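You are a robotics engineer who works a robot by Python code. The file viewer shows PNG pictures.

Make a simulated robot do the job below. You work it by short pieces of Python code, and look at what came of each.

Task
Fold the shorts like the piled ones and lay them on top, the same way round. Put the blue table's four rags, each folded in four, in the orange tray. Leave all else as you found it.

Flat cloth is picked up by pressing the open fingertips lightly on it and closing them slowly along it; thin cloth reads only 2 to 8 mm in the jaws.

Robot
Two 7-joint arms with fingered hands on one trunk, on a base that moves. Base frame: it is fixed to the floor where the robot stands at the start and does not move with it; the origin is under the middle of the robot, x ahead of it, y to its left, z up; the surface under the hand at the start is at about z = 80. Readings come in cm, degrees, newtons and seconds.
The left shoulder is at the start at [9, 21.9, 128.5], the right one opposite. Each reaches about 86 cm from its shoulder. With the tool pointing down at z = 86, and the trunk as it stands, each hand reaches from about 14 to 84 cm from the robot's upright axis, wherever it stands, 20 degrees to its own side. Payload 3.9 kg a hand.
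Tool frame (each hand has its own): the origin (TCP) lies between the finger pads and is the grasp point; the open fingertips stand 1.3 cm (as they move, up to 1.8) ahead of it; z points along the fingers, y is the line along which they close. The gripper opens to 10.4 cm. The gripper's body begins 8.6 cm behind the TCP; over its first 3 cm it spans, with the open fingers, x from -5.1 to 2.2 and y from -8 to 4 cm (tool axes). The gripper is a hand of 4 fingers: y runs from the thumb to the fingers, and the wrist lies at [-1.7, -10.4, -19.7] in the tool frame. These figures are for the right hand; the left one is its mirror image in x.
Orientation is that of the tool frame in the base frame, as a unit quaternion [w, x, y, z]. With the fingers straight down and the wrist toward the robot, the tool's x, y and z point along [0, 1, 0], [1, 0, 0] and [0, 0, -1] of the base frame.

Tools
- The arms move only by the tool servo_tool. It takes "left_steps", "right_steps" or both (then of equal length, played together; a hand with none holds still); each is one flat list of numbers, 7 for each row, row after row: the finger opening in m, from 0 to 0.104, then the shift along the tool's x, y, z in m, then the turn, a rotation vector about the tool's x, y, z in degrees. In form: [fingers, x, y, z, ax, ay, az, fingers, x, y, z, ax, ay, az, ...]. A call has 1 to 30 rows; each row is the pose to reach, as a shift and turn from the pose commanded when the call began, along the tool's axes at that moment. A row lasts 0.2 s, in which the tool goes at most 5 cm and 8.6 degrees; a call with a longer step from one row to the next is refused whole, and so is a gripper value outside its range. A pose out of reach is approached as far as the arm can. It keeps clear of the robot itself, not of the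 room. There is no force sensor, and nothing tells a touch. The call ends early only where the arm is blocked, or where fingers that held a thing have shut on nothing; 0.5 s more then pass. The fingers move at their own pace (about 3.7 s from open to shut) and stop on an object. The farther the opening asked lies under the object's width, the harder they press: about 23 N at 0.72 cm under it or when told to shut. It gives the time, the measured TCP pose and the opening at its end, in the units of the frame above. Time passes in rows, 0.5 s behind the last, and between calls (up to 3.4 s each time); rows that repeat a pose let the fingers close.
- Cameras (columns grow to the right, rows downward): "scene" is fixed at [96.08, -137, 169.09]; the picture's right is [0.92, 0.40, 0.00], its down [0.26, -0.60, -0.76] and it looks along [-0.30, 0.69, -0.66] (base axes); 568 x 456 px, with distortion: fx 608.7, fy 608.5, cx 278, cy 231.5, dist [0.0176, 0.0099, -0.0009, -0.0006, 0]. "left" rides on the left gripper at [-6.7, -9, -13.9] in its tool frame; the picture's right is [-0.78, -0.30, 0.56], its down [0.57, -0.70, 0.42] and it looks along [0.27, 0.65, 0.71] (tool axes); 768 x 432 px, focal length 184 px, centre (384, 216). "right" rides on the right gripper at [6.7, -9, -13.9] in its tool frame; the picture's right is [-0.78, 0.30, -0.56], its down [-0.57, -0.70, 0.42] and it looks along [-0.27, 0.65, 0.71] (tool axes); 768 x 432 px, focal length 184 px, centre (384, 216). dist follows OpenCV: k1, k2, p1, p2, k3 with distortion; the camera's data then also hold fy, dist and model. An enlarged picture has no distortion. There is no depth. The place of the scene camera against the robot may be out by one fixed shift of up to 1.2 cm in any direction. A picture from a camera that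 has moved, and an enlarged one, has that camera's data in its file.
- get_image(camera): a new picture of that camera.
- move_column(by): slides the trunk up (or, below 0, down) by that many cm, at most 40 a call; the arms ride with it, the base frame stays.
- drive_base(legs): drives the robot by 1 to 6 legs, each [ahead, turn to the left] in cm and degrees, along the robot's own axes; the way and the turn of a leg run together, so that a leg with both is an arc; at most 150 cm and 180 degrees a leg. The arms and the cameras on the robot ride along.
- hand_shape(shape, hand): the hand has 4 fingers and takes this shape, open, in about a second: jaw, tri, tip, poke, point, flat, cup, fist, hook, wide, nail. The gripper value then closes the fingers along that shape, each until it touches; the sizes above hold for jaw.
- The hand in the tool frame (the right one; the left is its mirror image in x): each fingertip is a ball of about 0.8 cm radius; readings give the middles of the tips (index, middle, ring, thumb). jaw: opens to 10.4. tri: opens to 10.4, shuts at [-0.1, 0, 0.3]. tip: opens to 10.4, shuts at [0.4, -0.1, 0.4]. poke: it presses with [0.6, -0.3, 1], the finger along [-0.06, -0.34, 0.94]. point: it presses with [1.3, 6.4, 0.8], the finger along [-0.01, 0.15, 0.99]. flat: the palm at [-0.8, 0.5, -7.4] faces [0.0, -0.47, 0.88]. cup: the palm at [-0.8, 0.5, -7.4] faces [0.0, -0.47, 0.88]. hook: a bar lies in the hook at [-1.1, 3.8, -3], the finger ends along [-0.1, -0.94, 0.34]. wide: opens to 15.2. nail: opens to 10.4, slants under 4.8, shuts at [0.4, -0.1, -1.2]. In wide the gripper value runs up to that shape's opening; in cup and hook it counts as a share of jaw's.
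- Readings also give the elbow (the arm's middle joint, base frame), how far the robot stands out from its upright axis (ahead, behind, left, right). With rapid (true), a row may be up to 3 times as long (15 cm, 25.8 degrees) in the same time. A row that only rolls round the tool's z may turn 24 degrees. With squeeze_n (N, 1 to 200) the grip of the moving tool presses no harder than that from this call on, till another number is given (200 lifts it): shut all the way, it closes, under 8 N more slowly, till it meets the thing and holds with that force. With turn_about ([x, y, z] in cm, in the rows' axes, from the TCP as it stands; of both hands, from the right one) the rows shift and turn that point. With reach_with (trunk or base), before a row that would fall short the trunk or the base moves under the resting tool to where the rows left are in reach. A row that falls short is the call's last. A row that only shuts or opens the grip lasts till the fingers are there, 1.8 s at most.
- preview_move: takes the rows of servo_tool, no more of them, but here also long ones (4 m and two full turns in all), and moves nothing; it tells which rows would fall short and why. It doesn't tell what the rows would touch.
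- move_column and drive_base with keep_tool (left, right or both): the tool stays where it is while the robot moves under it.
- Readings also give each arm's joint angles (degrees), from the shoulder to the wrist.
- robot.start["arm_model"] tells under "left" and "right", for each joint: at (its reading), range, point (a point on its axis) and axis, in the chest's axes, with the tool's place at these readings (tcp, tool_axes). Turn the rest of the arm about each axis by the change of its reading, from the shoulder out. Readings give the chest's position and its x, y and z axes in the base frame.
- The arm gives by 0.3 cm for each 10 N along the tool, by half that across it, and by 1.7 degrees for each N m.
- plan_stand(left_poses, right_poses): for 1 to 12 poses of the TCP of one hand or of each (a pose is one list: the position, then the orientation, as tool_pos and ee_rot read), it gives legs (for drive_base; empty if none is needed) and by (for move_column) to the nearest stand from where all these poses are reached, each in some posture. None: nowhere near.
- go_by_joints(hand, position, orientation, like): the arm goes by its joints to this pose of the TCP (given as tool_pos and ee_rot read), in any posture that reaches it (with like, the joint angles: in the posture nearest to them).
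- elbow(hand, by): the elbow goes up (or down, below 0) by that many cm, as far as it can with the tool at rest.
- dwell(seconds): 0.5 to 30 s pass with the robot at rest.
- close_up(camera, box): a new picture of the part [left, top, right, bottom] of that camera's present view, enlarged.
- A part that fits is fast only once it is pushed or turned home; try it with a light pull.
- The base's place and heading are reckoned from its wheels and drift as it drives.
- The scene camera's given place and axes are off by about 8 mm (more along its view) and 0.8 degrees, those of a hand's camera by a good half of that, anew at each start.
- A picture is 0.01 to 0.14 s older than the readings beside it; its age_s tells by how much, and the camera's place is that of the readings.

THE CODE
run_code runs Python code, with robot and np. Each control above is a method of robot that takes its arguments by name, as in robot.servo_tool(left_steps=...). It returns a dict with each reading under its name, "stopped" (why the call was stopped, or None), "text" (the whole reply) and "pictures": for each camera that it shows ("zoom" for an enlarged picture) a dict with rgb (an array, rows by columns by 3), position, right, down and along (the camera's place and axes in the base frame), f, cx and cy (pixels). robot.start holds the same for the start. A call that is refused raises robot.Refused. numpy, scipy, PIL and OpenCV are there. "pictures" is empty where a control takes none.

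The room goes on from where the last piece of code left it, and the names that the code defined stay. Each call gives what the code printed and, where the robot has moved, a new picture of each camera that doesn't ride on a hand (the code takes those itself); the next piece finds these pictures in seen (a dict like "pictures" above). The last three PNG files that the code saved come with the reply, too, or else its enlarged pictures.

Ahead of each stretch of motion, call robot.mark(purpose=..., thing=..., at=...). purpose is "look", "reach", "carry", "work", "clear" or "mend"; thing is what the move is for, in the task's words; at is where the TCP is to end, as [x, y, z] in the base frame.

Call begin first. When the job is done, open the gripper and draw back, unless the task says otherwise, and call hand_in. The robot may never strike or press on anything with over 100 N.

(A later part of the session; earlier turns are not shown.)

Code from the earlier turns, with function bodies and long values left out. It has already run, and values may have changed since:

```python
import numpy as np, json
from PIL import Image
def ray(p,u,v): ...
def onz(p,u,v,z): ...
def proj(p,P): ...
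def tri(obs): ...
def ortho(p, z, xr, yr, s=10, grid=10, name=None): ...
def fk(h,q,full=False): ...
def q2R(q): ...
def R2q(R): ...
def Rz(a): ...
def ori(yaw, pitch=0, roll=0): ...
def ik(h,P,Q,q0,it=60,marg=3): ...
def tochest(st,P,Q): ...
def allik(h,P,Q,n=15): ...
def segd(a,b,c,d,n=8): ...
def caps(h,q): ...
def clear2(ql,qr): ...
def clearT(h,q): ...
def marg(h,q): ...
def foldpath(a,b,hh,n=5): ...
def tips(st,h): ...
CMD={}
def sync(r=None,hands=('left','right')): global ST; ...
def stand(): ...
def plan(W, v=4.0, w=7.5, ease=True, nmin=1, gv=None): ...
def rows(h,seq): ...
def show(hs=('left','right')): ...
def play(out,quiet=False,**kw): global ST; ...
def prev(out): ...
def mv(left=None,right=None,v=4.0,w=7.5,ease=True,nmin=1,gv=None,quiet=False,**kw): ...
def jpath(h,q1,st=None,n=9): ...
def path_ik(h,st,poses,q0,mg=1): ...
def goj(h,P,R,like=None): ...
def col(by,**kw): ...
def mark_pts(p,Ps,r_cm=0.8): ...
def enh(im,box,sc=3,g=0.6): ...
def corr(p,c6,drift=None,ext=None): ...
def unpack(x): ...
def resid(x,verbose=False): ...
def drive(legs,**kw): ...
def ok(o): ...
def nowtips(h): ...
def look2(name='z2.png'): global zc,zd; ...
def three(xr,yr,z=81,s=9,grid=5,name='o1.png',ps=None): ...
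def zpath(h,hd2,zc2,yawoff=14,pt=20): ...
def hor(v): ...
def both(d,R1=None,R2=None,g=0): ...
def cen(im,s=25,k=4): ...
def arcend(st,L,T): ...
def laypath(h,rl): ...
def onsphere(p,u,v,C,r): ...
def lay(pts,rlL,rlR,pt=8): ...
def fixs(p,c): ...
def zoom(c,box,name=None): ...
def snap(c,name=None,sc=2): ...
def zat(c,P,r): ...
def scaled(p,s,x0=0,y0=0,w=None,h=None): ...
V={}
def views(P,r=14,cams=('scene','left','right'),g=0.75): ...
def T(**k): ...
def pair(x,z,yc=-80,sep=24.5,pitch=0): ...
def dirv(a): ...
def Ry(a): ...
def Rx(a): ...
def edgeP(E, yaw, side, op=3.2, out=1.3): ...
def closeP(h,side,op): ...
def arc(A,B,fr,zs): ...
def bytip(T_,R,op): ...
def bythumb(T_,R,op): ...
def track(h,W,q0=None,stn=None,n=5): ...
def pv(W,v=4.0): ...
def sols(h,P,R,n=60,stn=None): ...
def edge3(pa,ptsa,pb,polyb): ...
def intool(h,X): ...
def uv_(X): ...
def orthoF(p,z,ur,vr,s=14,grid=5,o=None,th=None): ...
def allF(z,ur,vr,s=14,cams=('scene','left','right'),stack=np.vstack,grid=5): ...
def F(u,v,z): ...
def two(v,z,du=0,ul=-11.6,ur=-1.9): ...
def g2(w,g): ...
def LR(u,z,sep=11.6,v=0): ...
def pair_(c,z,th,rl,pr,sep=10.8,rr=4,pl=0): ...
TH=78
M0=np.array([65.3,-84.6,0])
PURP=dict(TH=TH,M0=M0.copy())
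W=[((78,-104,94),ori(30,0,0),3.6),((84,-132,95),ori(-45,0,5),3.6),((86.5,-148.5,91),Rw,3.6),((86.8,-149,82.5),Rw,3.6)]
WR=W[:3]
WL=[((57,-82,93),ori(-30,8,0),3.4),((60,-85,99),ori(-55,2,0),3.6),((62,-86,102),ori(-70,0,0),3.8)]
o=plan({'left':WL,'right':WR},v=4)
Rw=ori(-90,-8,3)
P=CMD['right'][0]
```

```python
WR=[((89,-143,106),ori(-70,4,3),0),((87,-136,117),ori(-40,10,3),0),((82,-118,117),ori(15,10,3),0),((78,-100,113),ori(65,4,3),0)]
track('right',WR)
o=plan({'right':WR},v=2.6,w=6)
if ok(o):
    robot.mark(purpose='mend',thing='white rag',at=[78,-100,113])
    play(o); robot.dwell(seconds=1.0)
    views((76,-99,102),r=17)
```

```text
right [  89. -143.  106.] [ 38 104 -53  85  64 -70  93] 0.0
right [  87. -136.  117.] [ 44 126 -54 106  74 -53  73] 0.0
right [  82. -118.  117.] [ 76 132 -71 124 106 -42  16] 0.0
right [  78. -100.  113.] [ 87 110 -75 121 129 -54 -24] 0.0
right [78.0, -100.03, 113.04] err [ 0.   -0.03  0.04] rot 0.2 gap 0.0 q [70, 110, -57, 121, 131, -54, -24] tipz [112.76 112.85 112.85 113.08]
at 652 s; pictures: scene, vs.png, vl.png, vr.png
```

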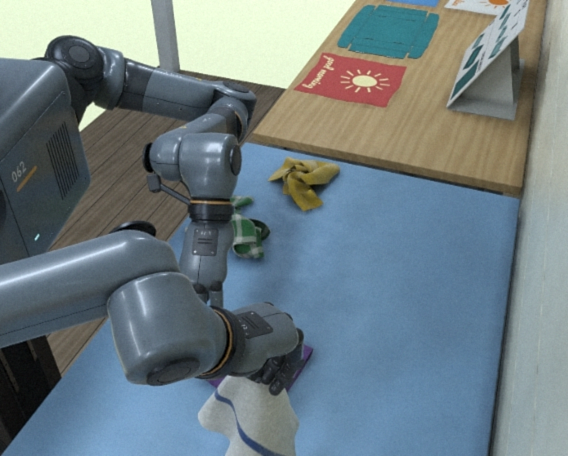

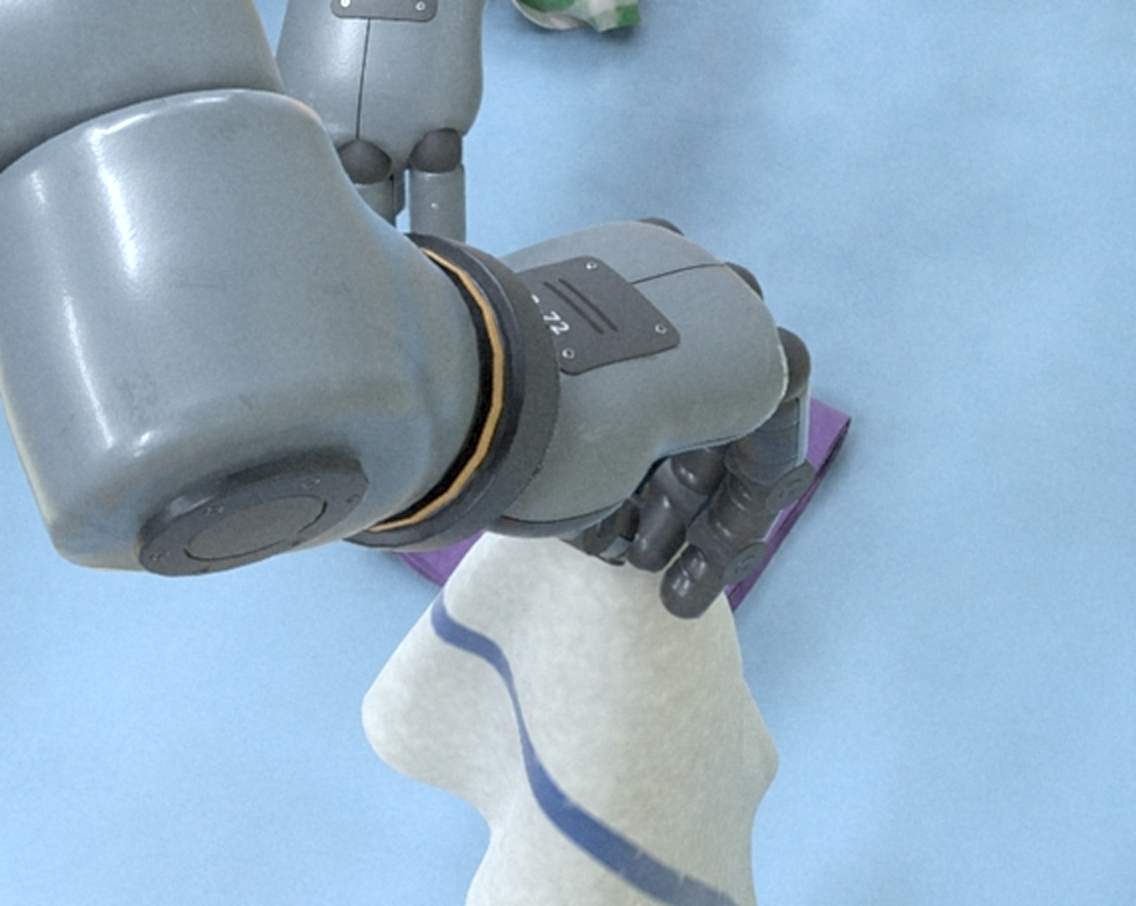

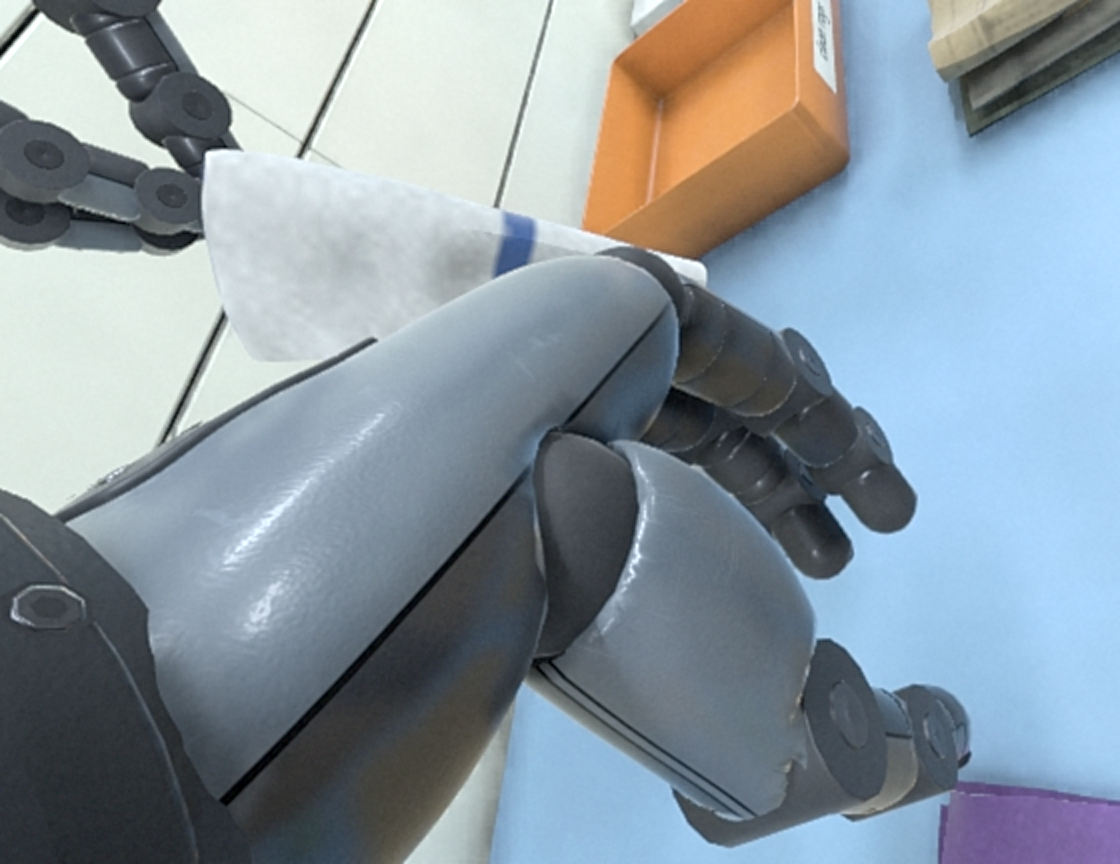

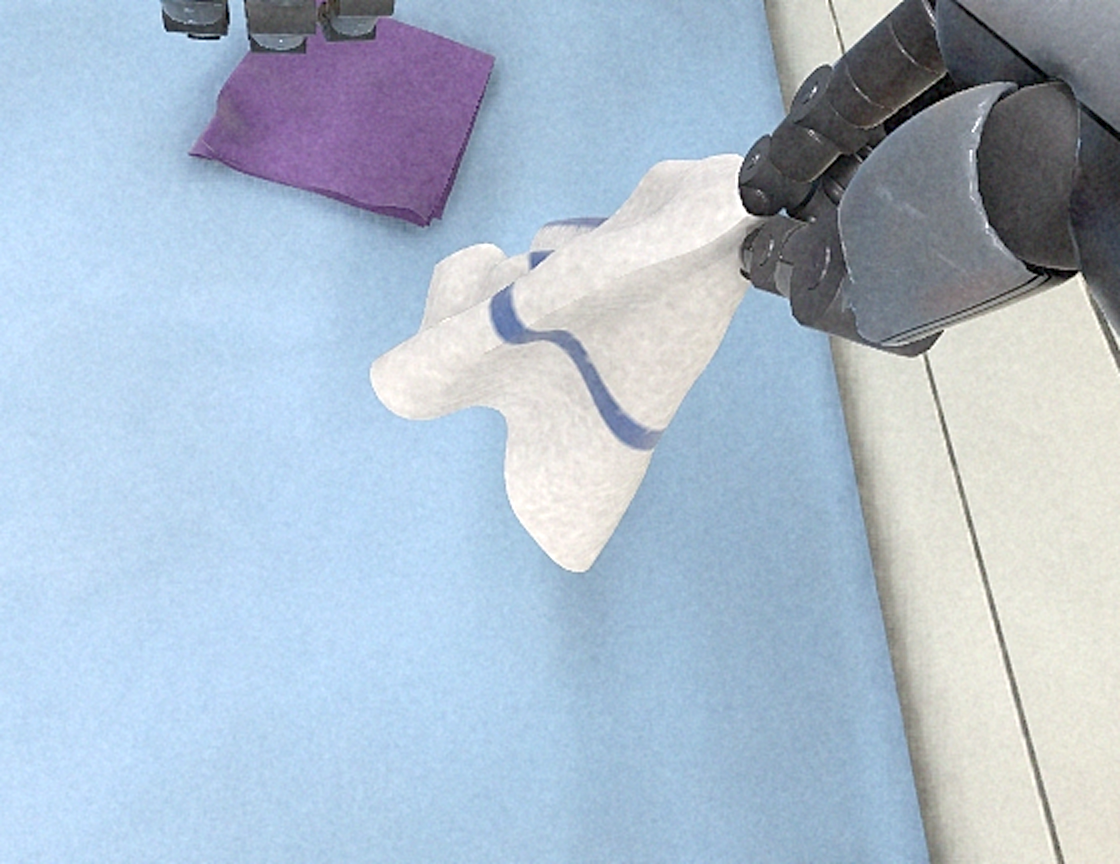

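```python
o=plan({'left':[((72,-80,107),ori(0,0,-30),4)]},v=3)
if ok(o):
    play(o)
    views((76,-98,104),r=13,cams=('left',)); zl=zat('left',(76,-97,108),7); a=zl['rgb'].astype(float); a=(a/np.percentile(a,99.7)).clip(0,1)**1.3*255; Image.fromarray(a.astype(np.uint8)).save('z1.png')
```

```text
left [71.94, -80.09, 107.05] err [-0.06 -0.09  0.05] rot 0.3 gap 4.0 q [47, 36, -44, 127, 45, -77, 74] tipz [107.18 106.18 105.48 106.79]
at 657 s; pictures: scene, vl.png, z1.png
```

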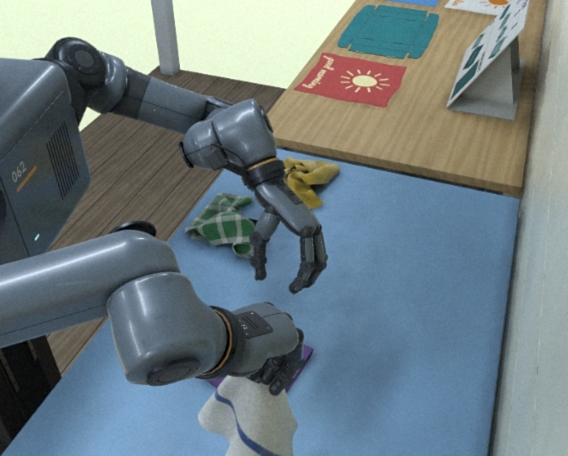

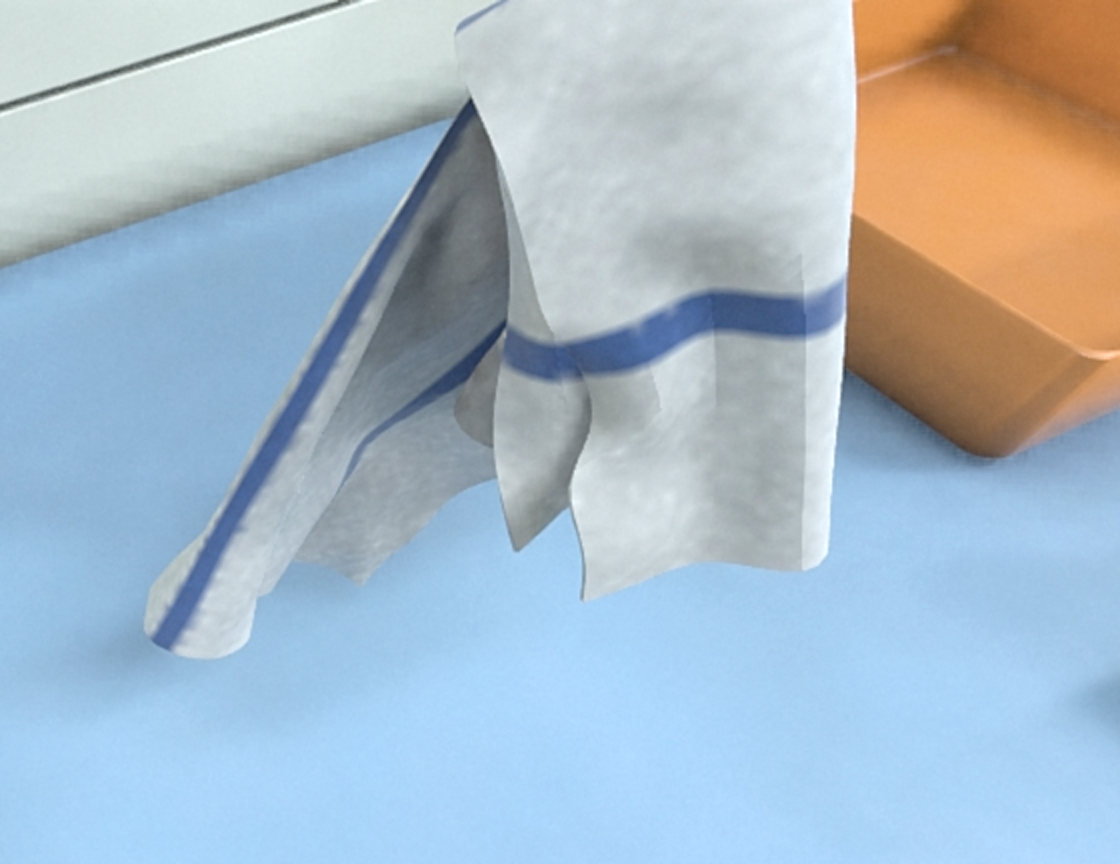

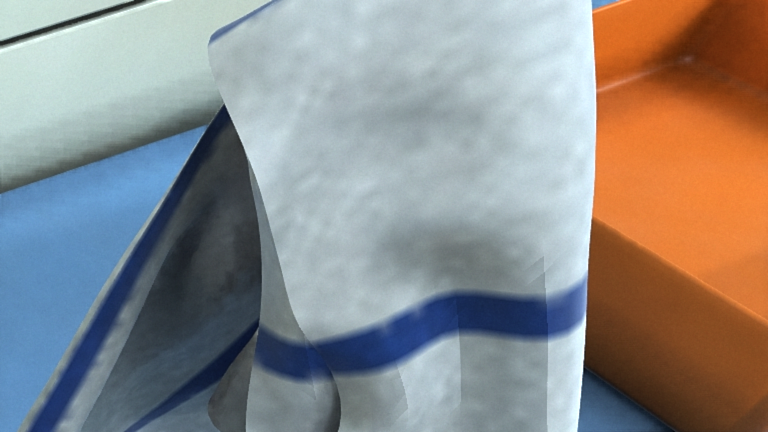

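```python
views((79,-96,100),r=16,cams=('right','left','scene'))
o_,d_=ray(V['l'],160,645)
print(V['l']['position'])
```

```text
[ 62.76787713 -78.84704867 122.91666518]
at 657 s; pictures: vr.png, vl.png, vs.png
```

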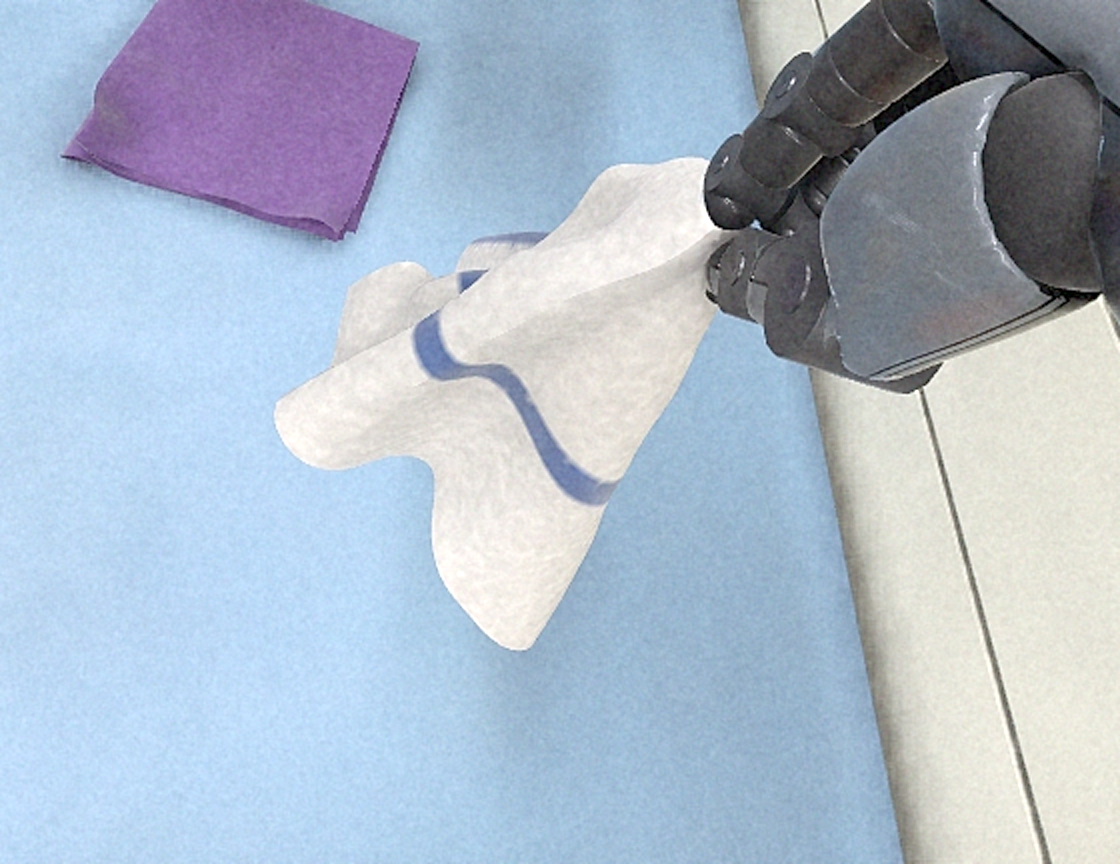

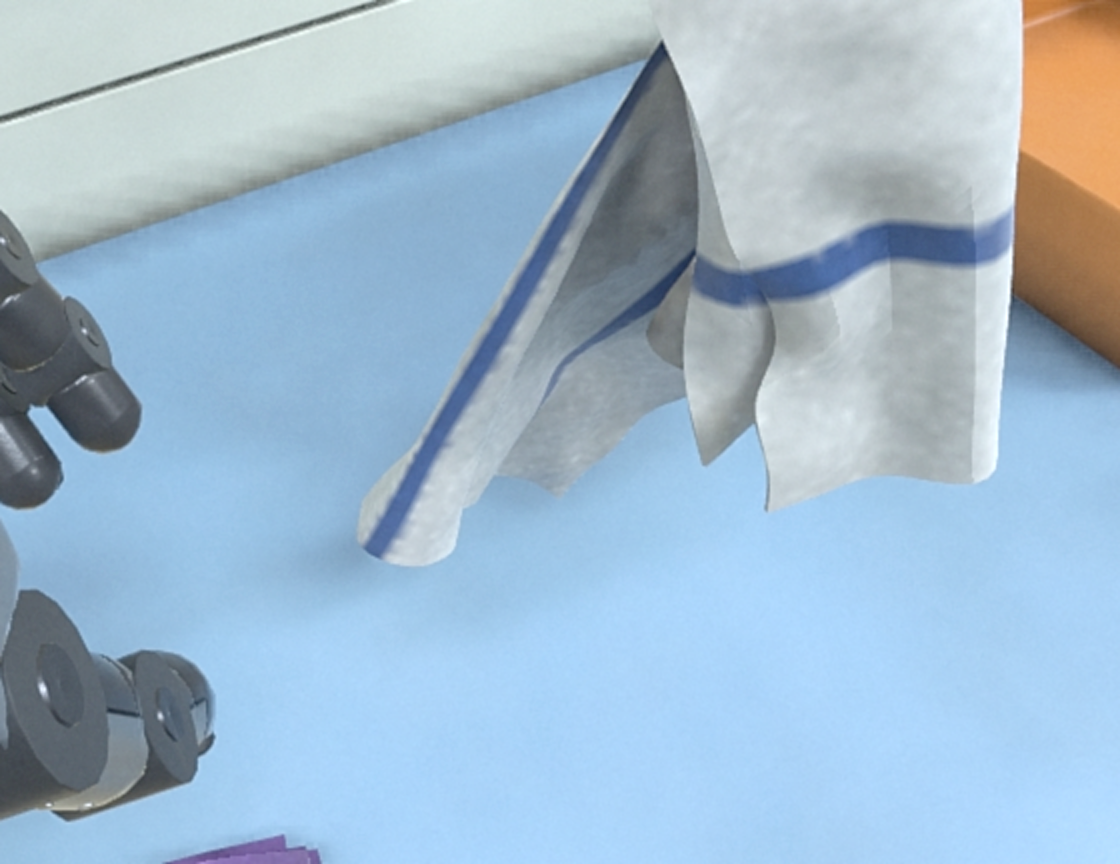

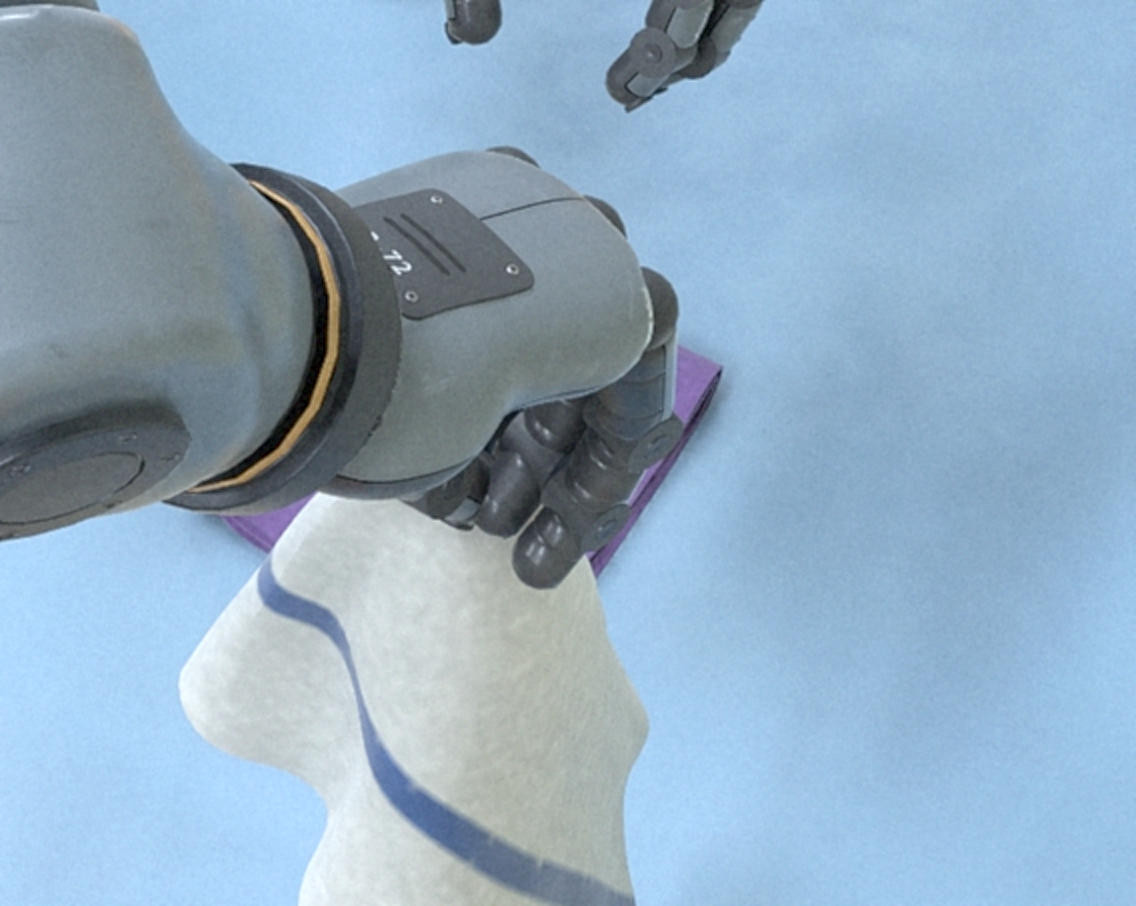

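```python
Bc=T(l=(374,553),r=(475,243))
Bm=T(l=(440,445),r=(542,238))
print(np.linalg.norm(Bc-CMD['right'][0]))
for u,v in [(425,565),(460,520),(358,520),(562,493),(497,476)]:
    o_,d_=ray(V['l'],u,v); print((u,v),[ (o_+d_*t).round(1) for t in (np.linalg.norm(Bc-o_),np.linalg.norm(Bc-o_)+5,np.linalg.norm(Bc-o_)+10)])
print(proj(V['s'],Bc),proj(V['r'],Bc))
T(l=(768,511),r=(350,288))
zl=zat('left',Bc,6); zr=zat('right',Bc,6)
for z,n in ((zl,'z1.png'),(zr,'z2.png')):
    a=z['rgb'].astype(float); a=(a/np.percentile(a,99.7)).clip(0,1)**1.5*255; Image.fromarray(a.astype(np.uint8)).save(n)
```

```text
[ 77.5 -90.1  91.8] [0.12 0.12]
[ 78.6 -92.   96.6] [0.74 0.74]
23.344948326065982
(425, 565) [array([ 76.4, -91.5,  91.9]), array([ 78.3, -93.2,  87.6]), array([ 80.2, -95. ,  83.3])]
(460, 520) [array([ 77. , -93. ,  92.8]), array([ 79. , -94.9,  88.6]), array([ 81. , -96.9,  84.5])]
(358, 520) [array([ 78.5, -90.1,  92.3]), array([ 80.6, -91.6,  88.1]), array([ 82.8, -93.2,  83.8])]
(562, 493) [array([ 76.3, -95.9,  94. ]), array([ 78.1, -98.2,  89.9]), array([  80. , -100.6,   85.9])]
(497, 476) [array([ 77.6, -94.4,  93.8]), array([ 79.6, -96.6,  89.8]), array([ 81.7, -98.7,  85.8])]
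[598.70154676 652.80640245] [472.48559074 243.50906777]
[ 71.4 -96.4 100.1] [0.12 0.12]
at 657 s; pictures: z1.png, z2.png
```

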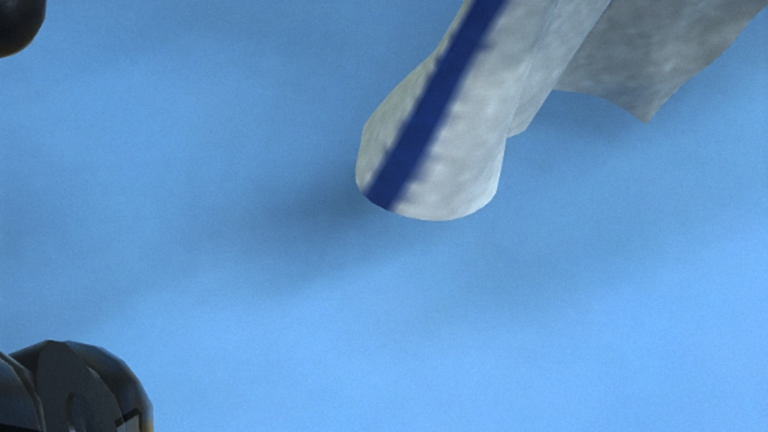

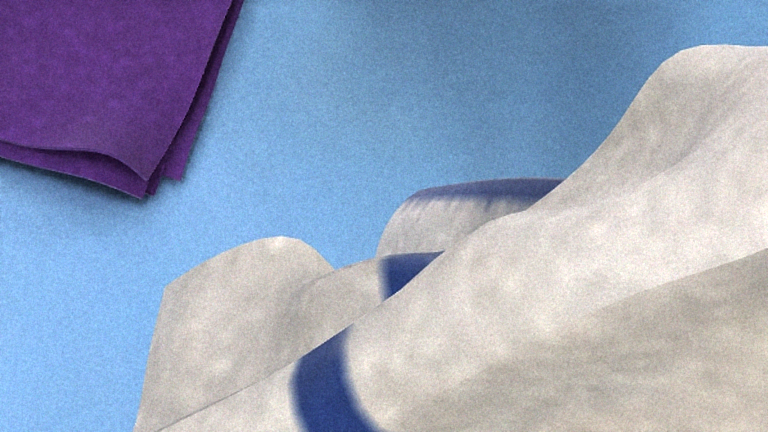

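```python
Rq=ori(-22,0,-64); b=CMD['right'][0]-Bc; b/=np.linalg.norm(b)
PP=Bc+1.8*b+2.0*Rq[:,2]+np.array([-0.3,0,0]); PT_=PP-Rq[:,2]*0.3; print(PP,Rq[:,2].round(2),-Rq[:,0].round(2),b.round(2))
W=[(PT_-Rq[:,2]*7,Rq,5.2),(PT_,Rq,5.2)]
track('left',W)
o=plan({'left':W},v=[3,1.8])
if ok(o):
    robot.mark(purpose='mend',thing='white rag',at=[float(x) for x in PT_])
    play(o)
    views(PP,r=7,cams=('left','right'))
```

```text
[ 76.55672335 -92.57364622  92.59685319] [-0.34 -0.83 -0.44] [-0.16 -0.41  0.9 ] [ 0.02 -0.42  0.91]
left [ 79. -86.  96.] [ 44  19 -41  83  94 -50  21] 0.0
left [ 77. -92.  93.] [ 41  15 -46  84  86 -44  24] 0.0
left [76.51, -92.42, 92.75] err [-0.15 -0.1   0.02] rot 0.2 gap 5.08 q [39, 13, -44, 85, 84, -46, 24] tipz [93.43 91.58 89.93 92.65]
at 661 s; pictures: scene, vl.png, vr.png
```

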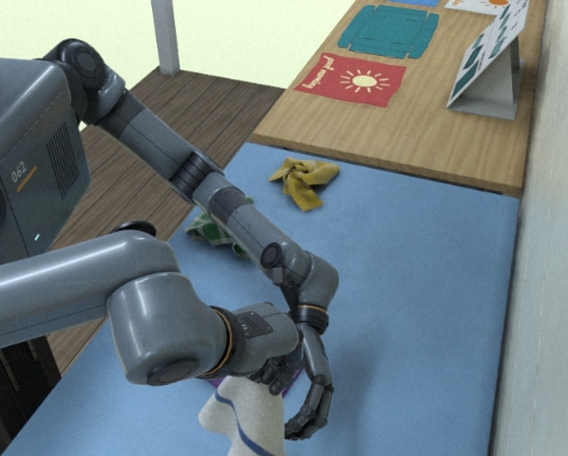

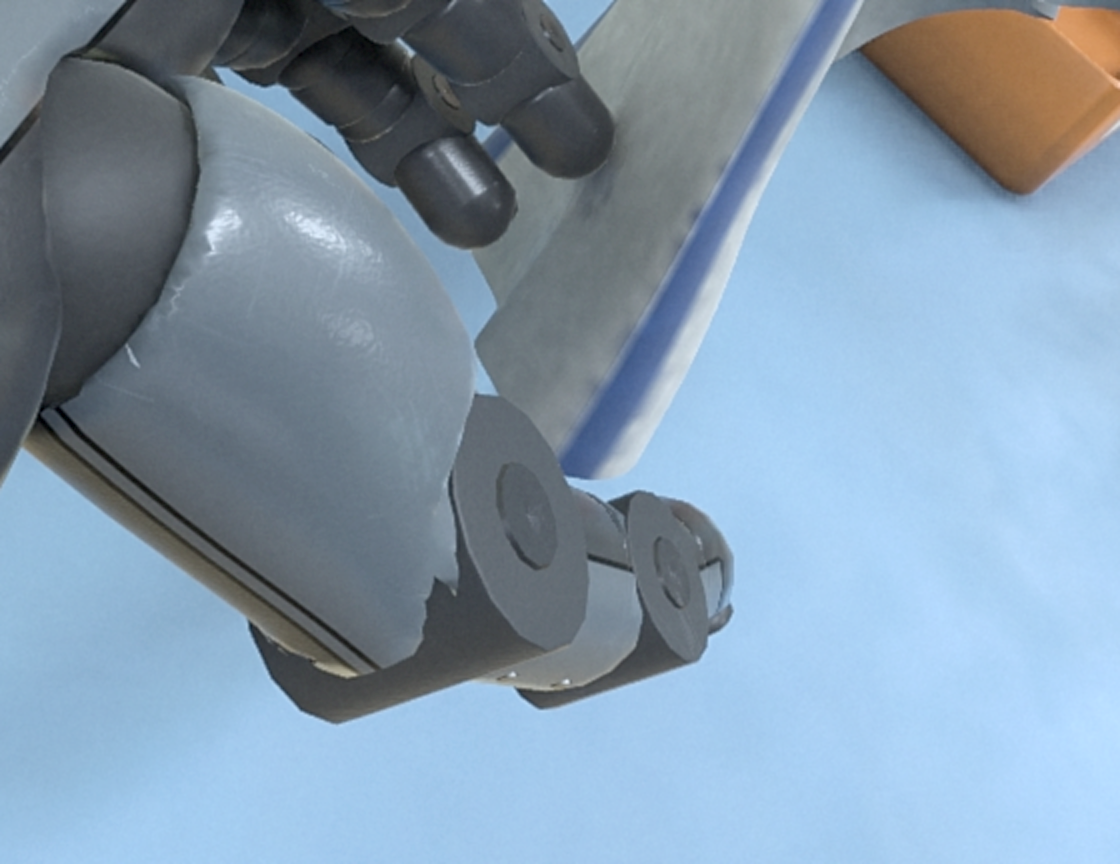

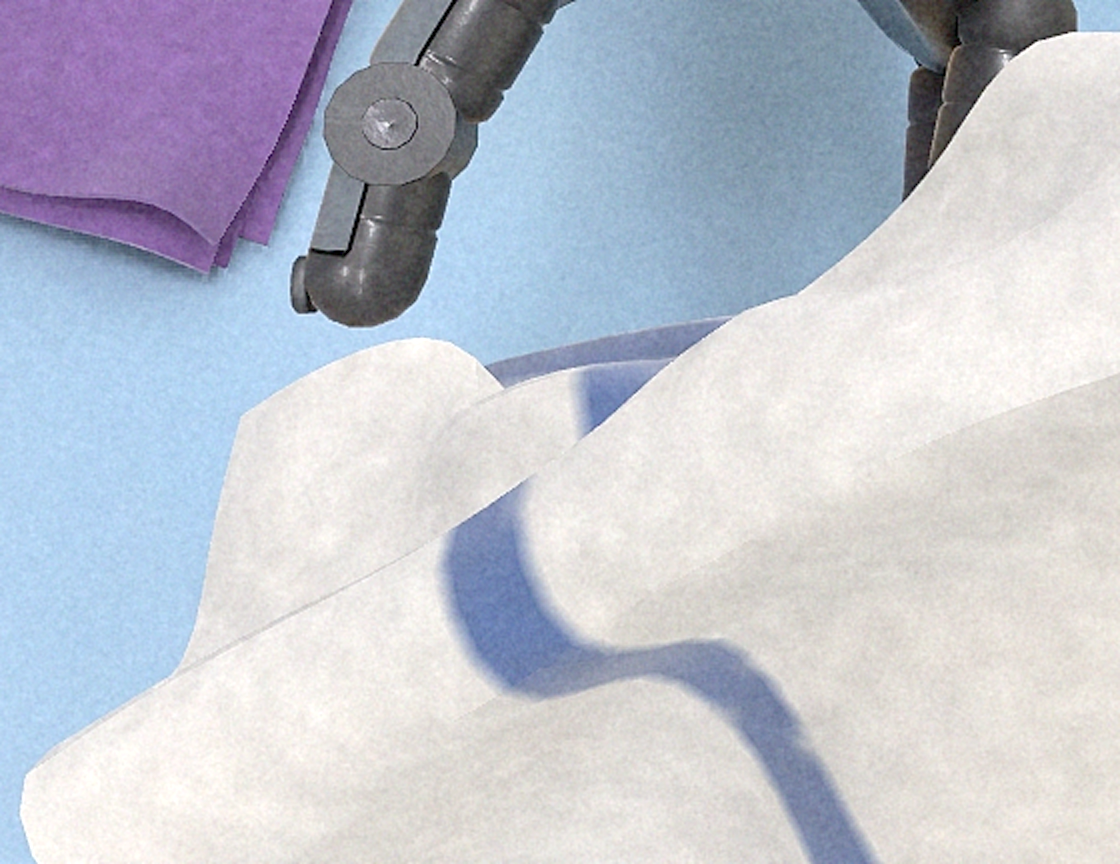

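```python
for X,e in edge3(V['l'],[(582,476),(625,400),(690,262),(760,130)],V['r'],[(380,405),(490,374),(600,349),(730,322),(860,296)]): print(X.round(1),round(e,2),intool('left',X).round(1))
Rc=CMD['right'][0]
o_,d_=ray(V['l'],582,476)
for t in np.arange(16,23,1.): X=o_+d_*t; print(t,intool('left',X).round(1),round(np.linalg.norm(X-Rc),1),proj(V['r'],X).round())
views(PP,r=7,cams=('scene',))
```

```text
[ 74.9 -92.3  91.5] 0.0 [ 0.8 -1.6  1.1]
[ 75.3 -92.6  92.8] 0.0 [-0.4 -1.2  0.7]
[ 75.9 -93.   94.9] 0.0 [-2.3 -0.4 -0.1]
[ 76.5 -93.5  96.8] 0.01 [-4.1  0.2 -0.7]
16.0 [-0.3 -2.7 -1.2] 22.0 [453. 219.]
17.0 [ 0.1 -2.3 -0.4] 22.3 [447. 280.]
18.0 [ 0.5 -1.9  0.5] 22.7 [441. 340.]
19.0 [ 0.9 -1.5  1.3] 23.1 [435. 400.]
20.0 [ 1.3 -1.1  2.1] 23.6 [429. 459.]
21.0 [ 1.7 -0.7  2.9] 24.1 [423. 517.]
22.0 [ 2.1 -0.3  3.7] 24.6 [417. 574.]
at 661 s; pictures: vs.png
```

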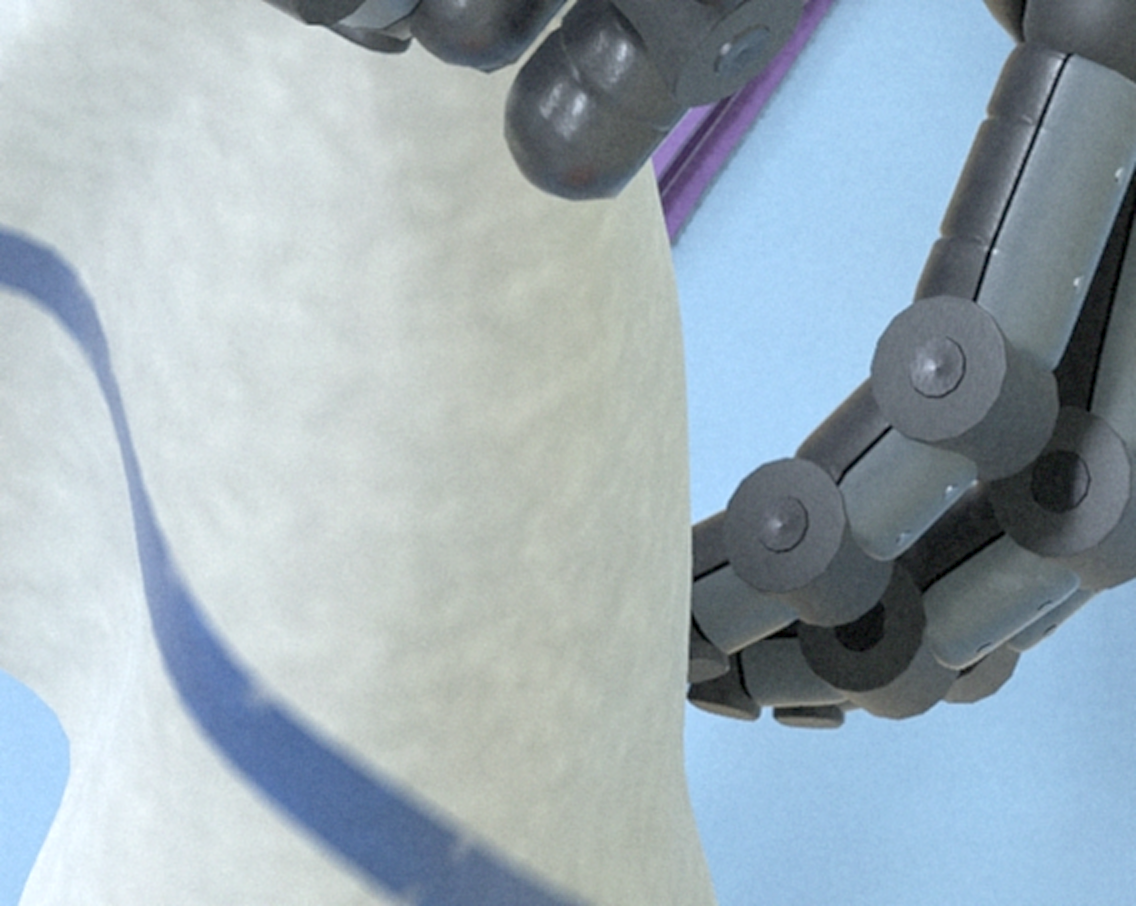

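```python
P,R,_=CMD['left']
mv(left=[(P+1.3*R[:,1],ori(-12,0,-64),8.0)],v=0.4,gv=0.6,ease=False); robot.dwell(seconds=0.8)
views(PP,r=8,cams=('left','right'))
```

```text
left [77.74, -92.92, 92.78] err [-0.12 -0.11  0.05] rot 0.2 gap 7.84 q [36, 14, -48, 90, 68, -37, 40] tipz [93.56 91.65 89.68 92.6 ]
at 663 s; pictures: scene, vl.png, vr.png
```

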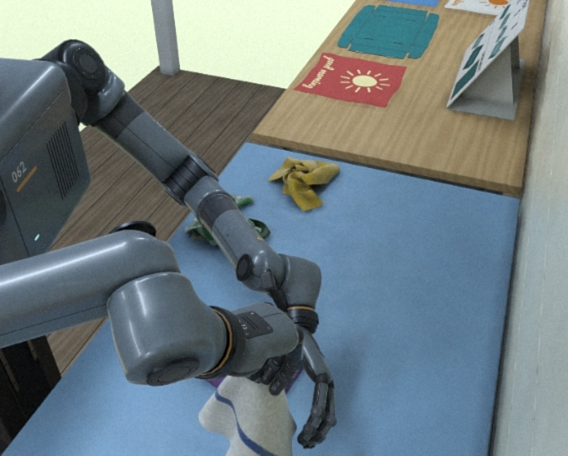

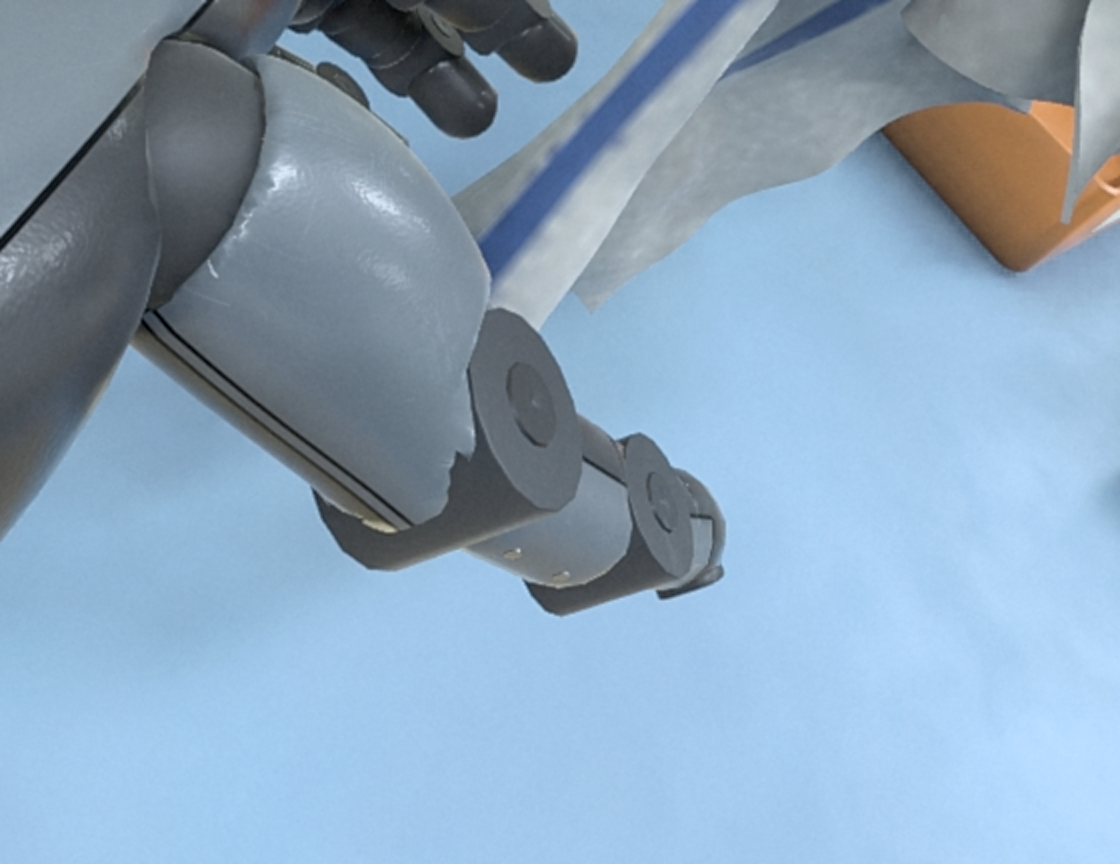

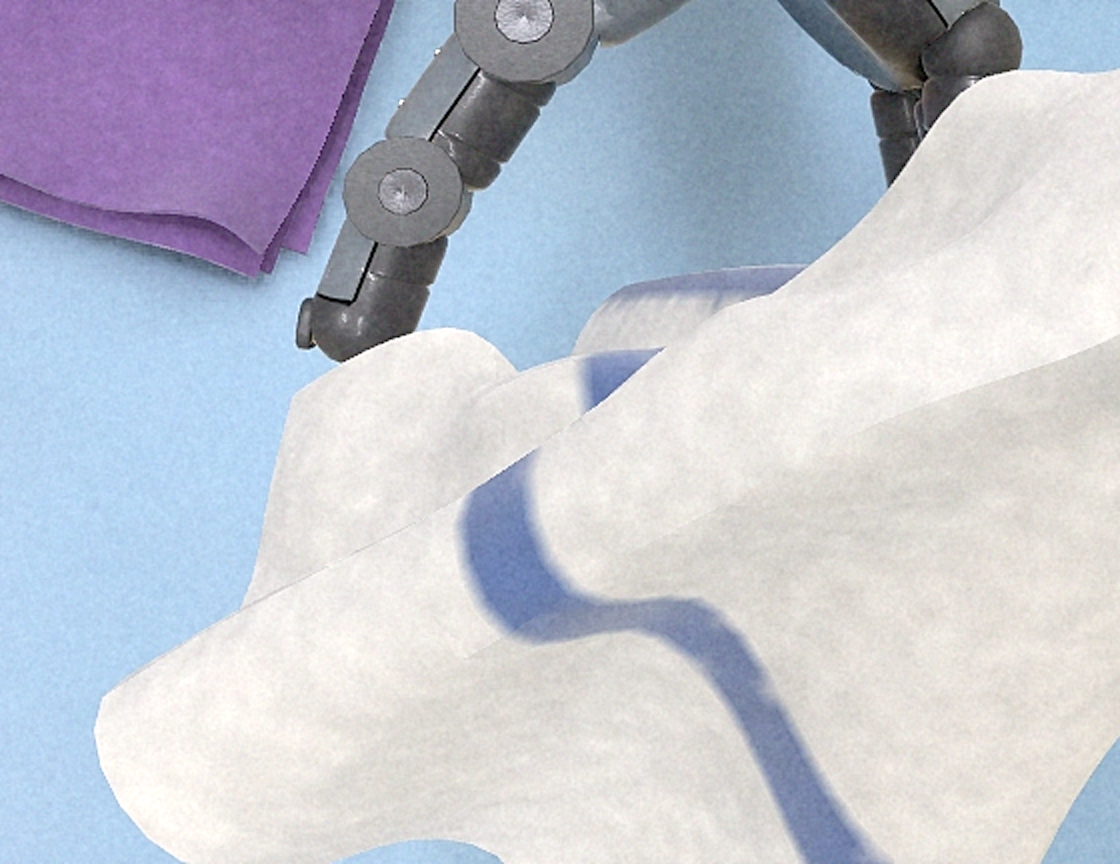

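```python
for X,e in edge3(V['r'],[(614,296),(680,280),(790,272)],V['l'],[(420,330),(480,265),(560,175),(720,0)]): print(X.round(1),round(e,2),intool('left',X).round(1))
for X,e in edge3(V['r'],[(575,352),(590,320)],V['l'],[(490,380),(540,328),(600,245),(680,130)]): print('thumb side',X.round(1),round(e,2),intool('left',X).round(1))
print(intool('left',Bc))
```

```text
[ 77.4 -90.6  92.1] 0.0 [ 1.5 -0.9 -1.6]
[ 77.7 -91.6  95.2] 0.0 [-1.7 -0.4 -2.1]
[ 78.3 -92.9  98.8] 0.14 [-5.4  0.4 -2.6]
thumb side [ 76.6 -92.2  93. ] 0.0 [-0.1 -1.3 -0.4]
thumb side [ 76.6 -92.   94. ] 0.0 [-0.9 -1.4 -1. ]
[ 1.90455178 -0.91782812 -1.88350113]
at 663 s; pictures: none, as the robot has not moved
```

```python
P,R,_=CMD['left']
mv(left=[(P-0.2*R[:,1]+0.3*R[:,2],None,0),(None,None,0)],v=0.3,gv=0.6,ease=False)
views(CMD['left'][0],r=6,cams=('left','right'))
```

```text
left [77.5, -93.17, 92.72] err [-0.11 -0.14  0.12] rot 0.3 gap 0.96 q [36, 14, -48, 90, 67, -37, 41] tipz [93.26 91.64 90.03 92.83]
at 671 s; pictures: scene, vl.png, vr.png
```

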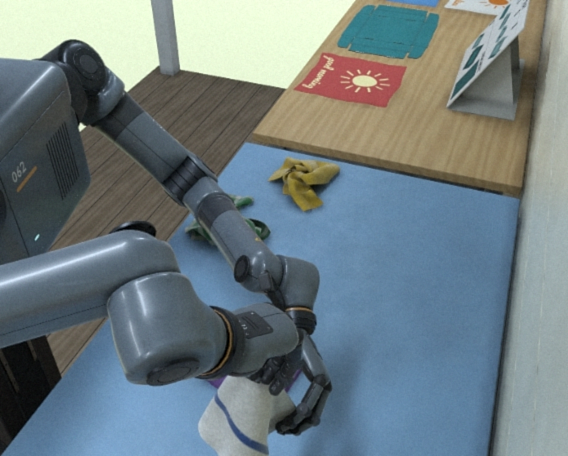

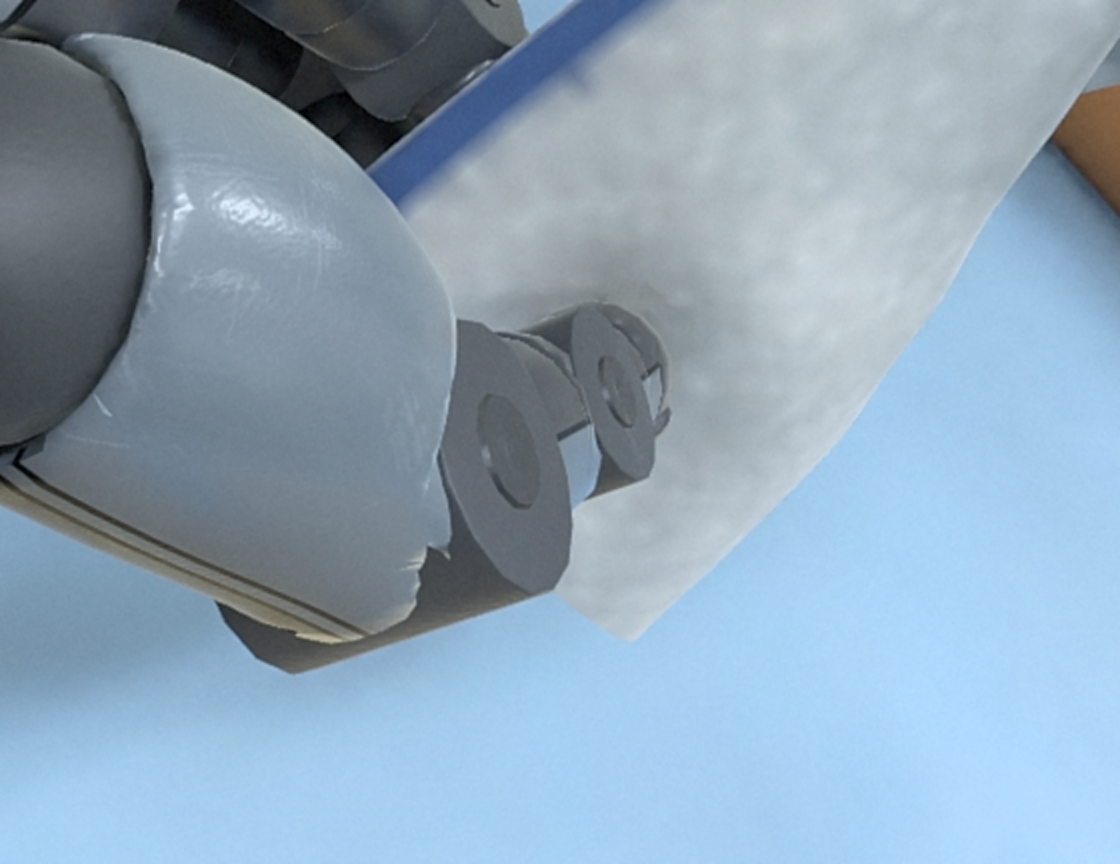

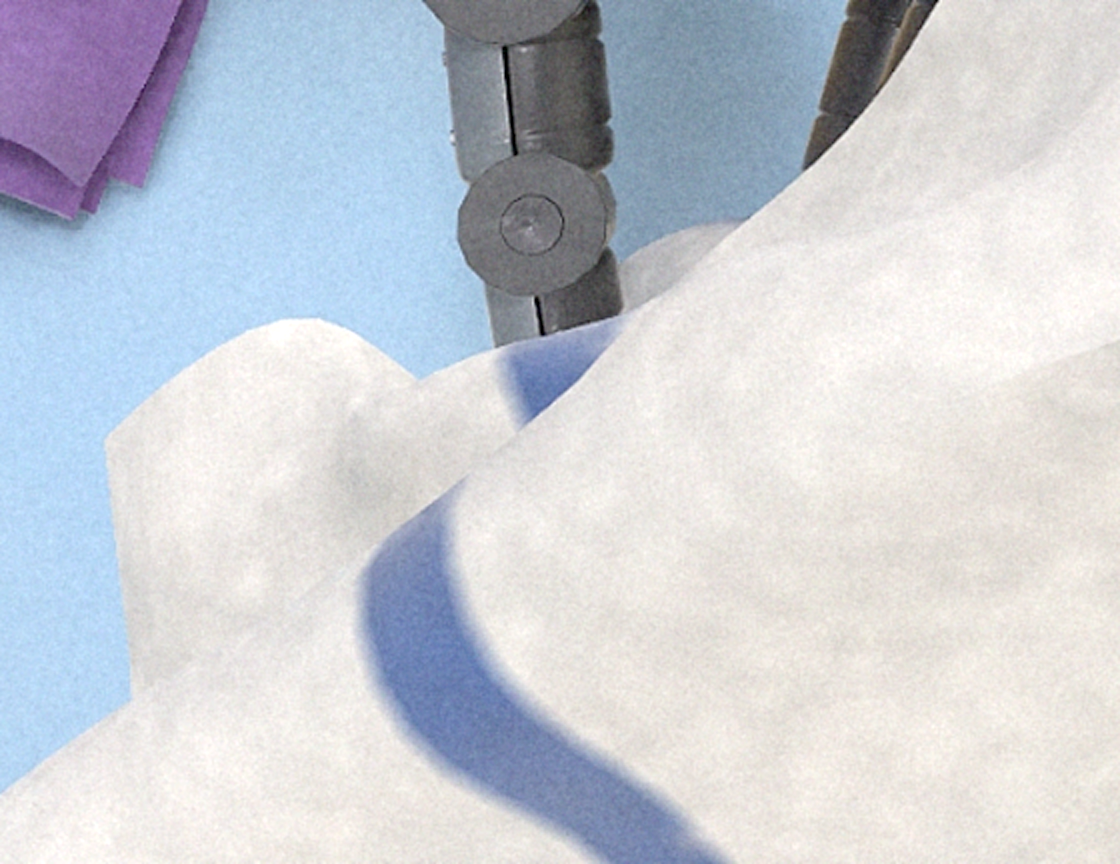

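```python
TH=PURP['TH']; M0=PURP['M0']; U=dirv(TH); Vv=dirv(TH+90)
E=F(15.6,1.3,0); PA=edgeP(E,82,1,3.6,1.3); RA=ori(82,-8,0); print(PA)
WL=[((80,-87,103),ori(-15,5,-40),0),((82,-85,115),ori(-20,10,-10),0)]
WR=[((79,-104,111),ori(65,4,3),0),((80,-104,108),ori(65,4,3),0)]
o=plan({'left':WL,'right':WR},v=2.5,w=6); print([round(float(np.linalg.norm(a[0]-b[0])),1) for a,b in zip(o['left'],o['right'])])
WL2=[((82,-85,115.5),ori(-20,10,-8),0),((83,-72,117),ori(-25,10,15),0),((83,-56,117),ori(-30,10,30),0),((83,-54,117),ori(-30,10,30),0)]
WR2=[((80,-104,108),None,3.6),((72,-103,104),ori(70,0,0),3.6),((66,-84,94),ori(78,-6,0),3.6),(PA+np.array([0,0,87]),RA,3.6)]
if ok(plan({'left':WL+WL2,'right':WR+WR2})):
    play(o)
    robot.mark(purpose='reach',thing='purple rag',at=[float(PA[0]),float(PA[1]),81.8])
    mv(left=WL2,right=WR2,v=[0.4,2.5,3,2.5],gv=0.7,w=6)
    views(E+np.array([0,0,82]),r=9,cams=('scene','right'))
```

```text
[ 67.09090546 -70.35796072   0.        ]
[21.2, 20.5, 19.9, 19.5, 19.2, 18.8, 18.4, 18.3, 18.7, 19.3, 20.0, 20.3]
left [81.91, -85.15, 115.04] err [-0.09 -0.15  0.04] rot 0.3 gap 0.88 q [73, 25, -48, 100, 52, -74, 47] tipz [115.01 114.84 114.68 115.05]
right [80.01, -104.0, 107.98] err [ 0.01  0.   -0.02] rot 0.2 gap 0.0 q [65, 110, -61, 116, 133, -51, -35] tipz [107.71 107.76 107.78 108.02]
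left [82.91, -54.09, 117.1] err [-0.09 -0.09  0.1 ] rot 0.2 gap 0.88 q [64, 61, -44, 112, 51, -67, 10] tipz [116.6  117.61 118.73 117.04]
right [67.05, -70.37, 87.01] err [-0.04 -0.01  0.01] rot 0.2 gap 3.44 q [44, 39, -60, 115, 53, -67, 9] tipz [86.25 86.26 86.66 87.06]
at 684 s; pictures: scene, vs.png, vr.png
```

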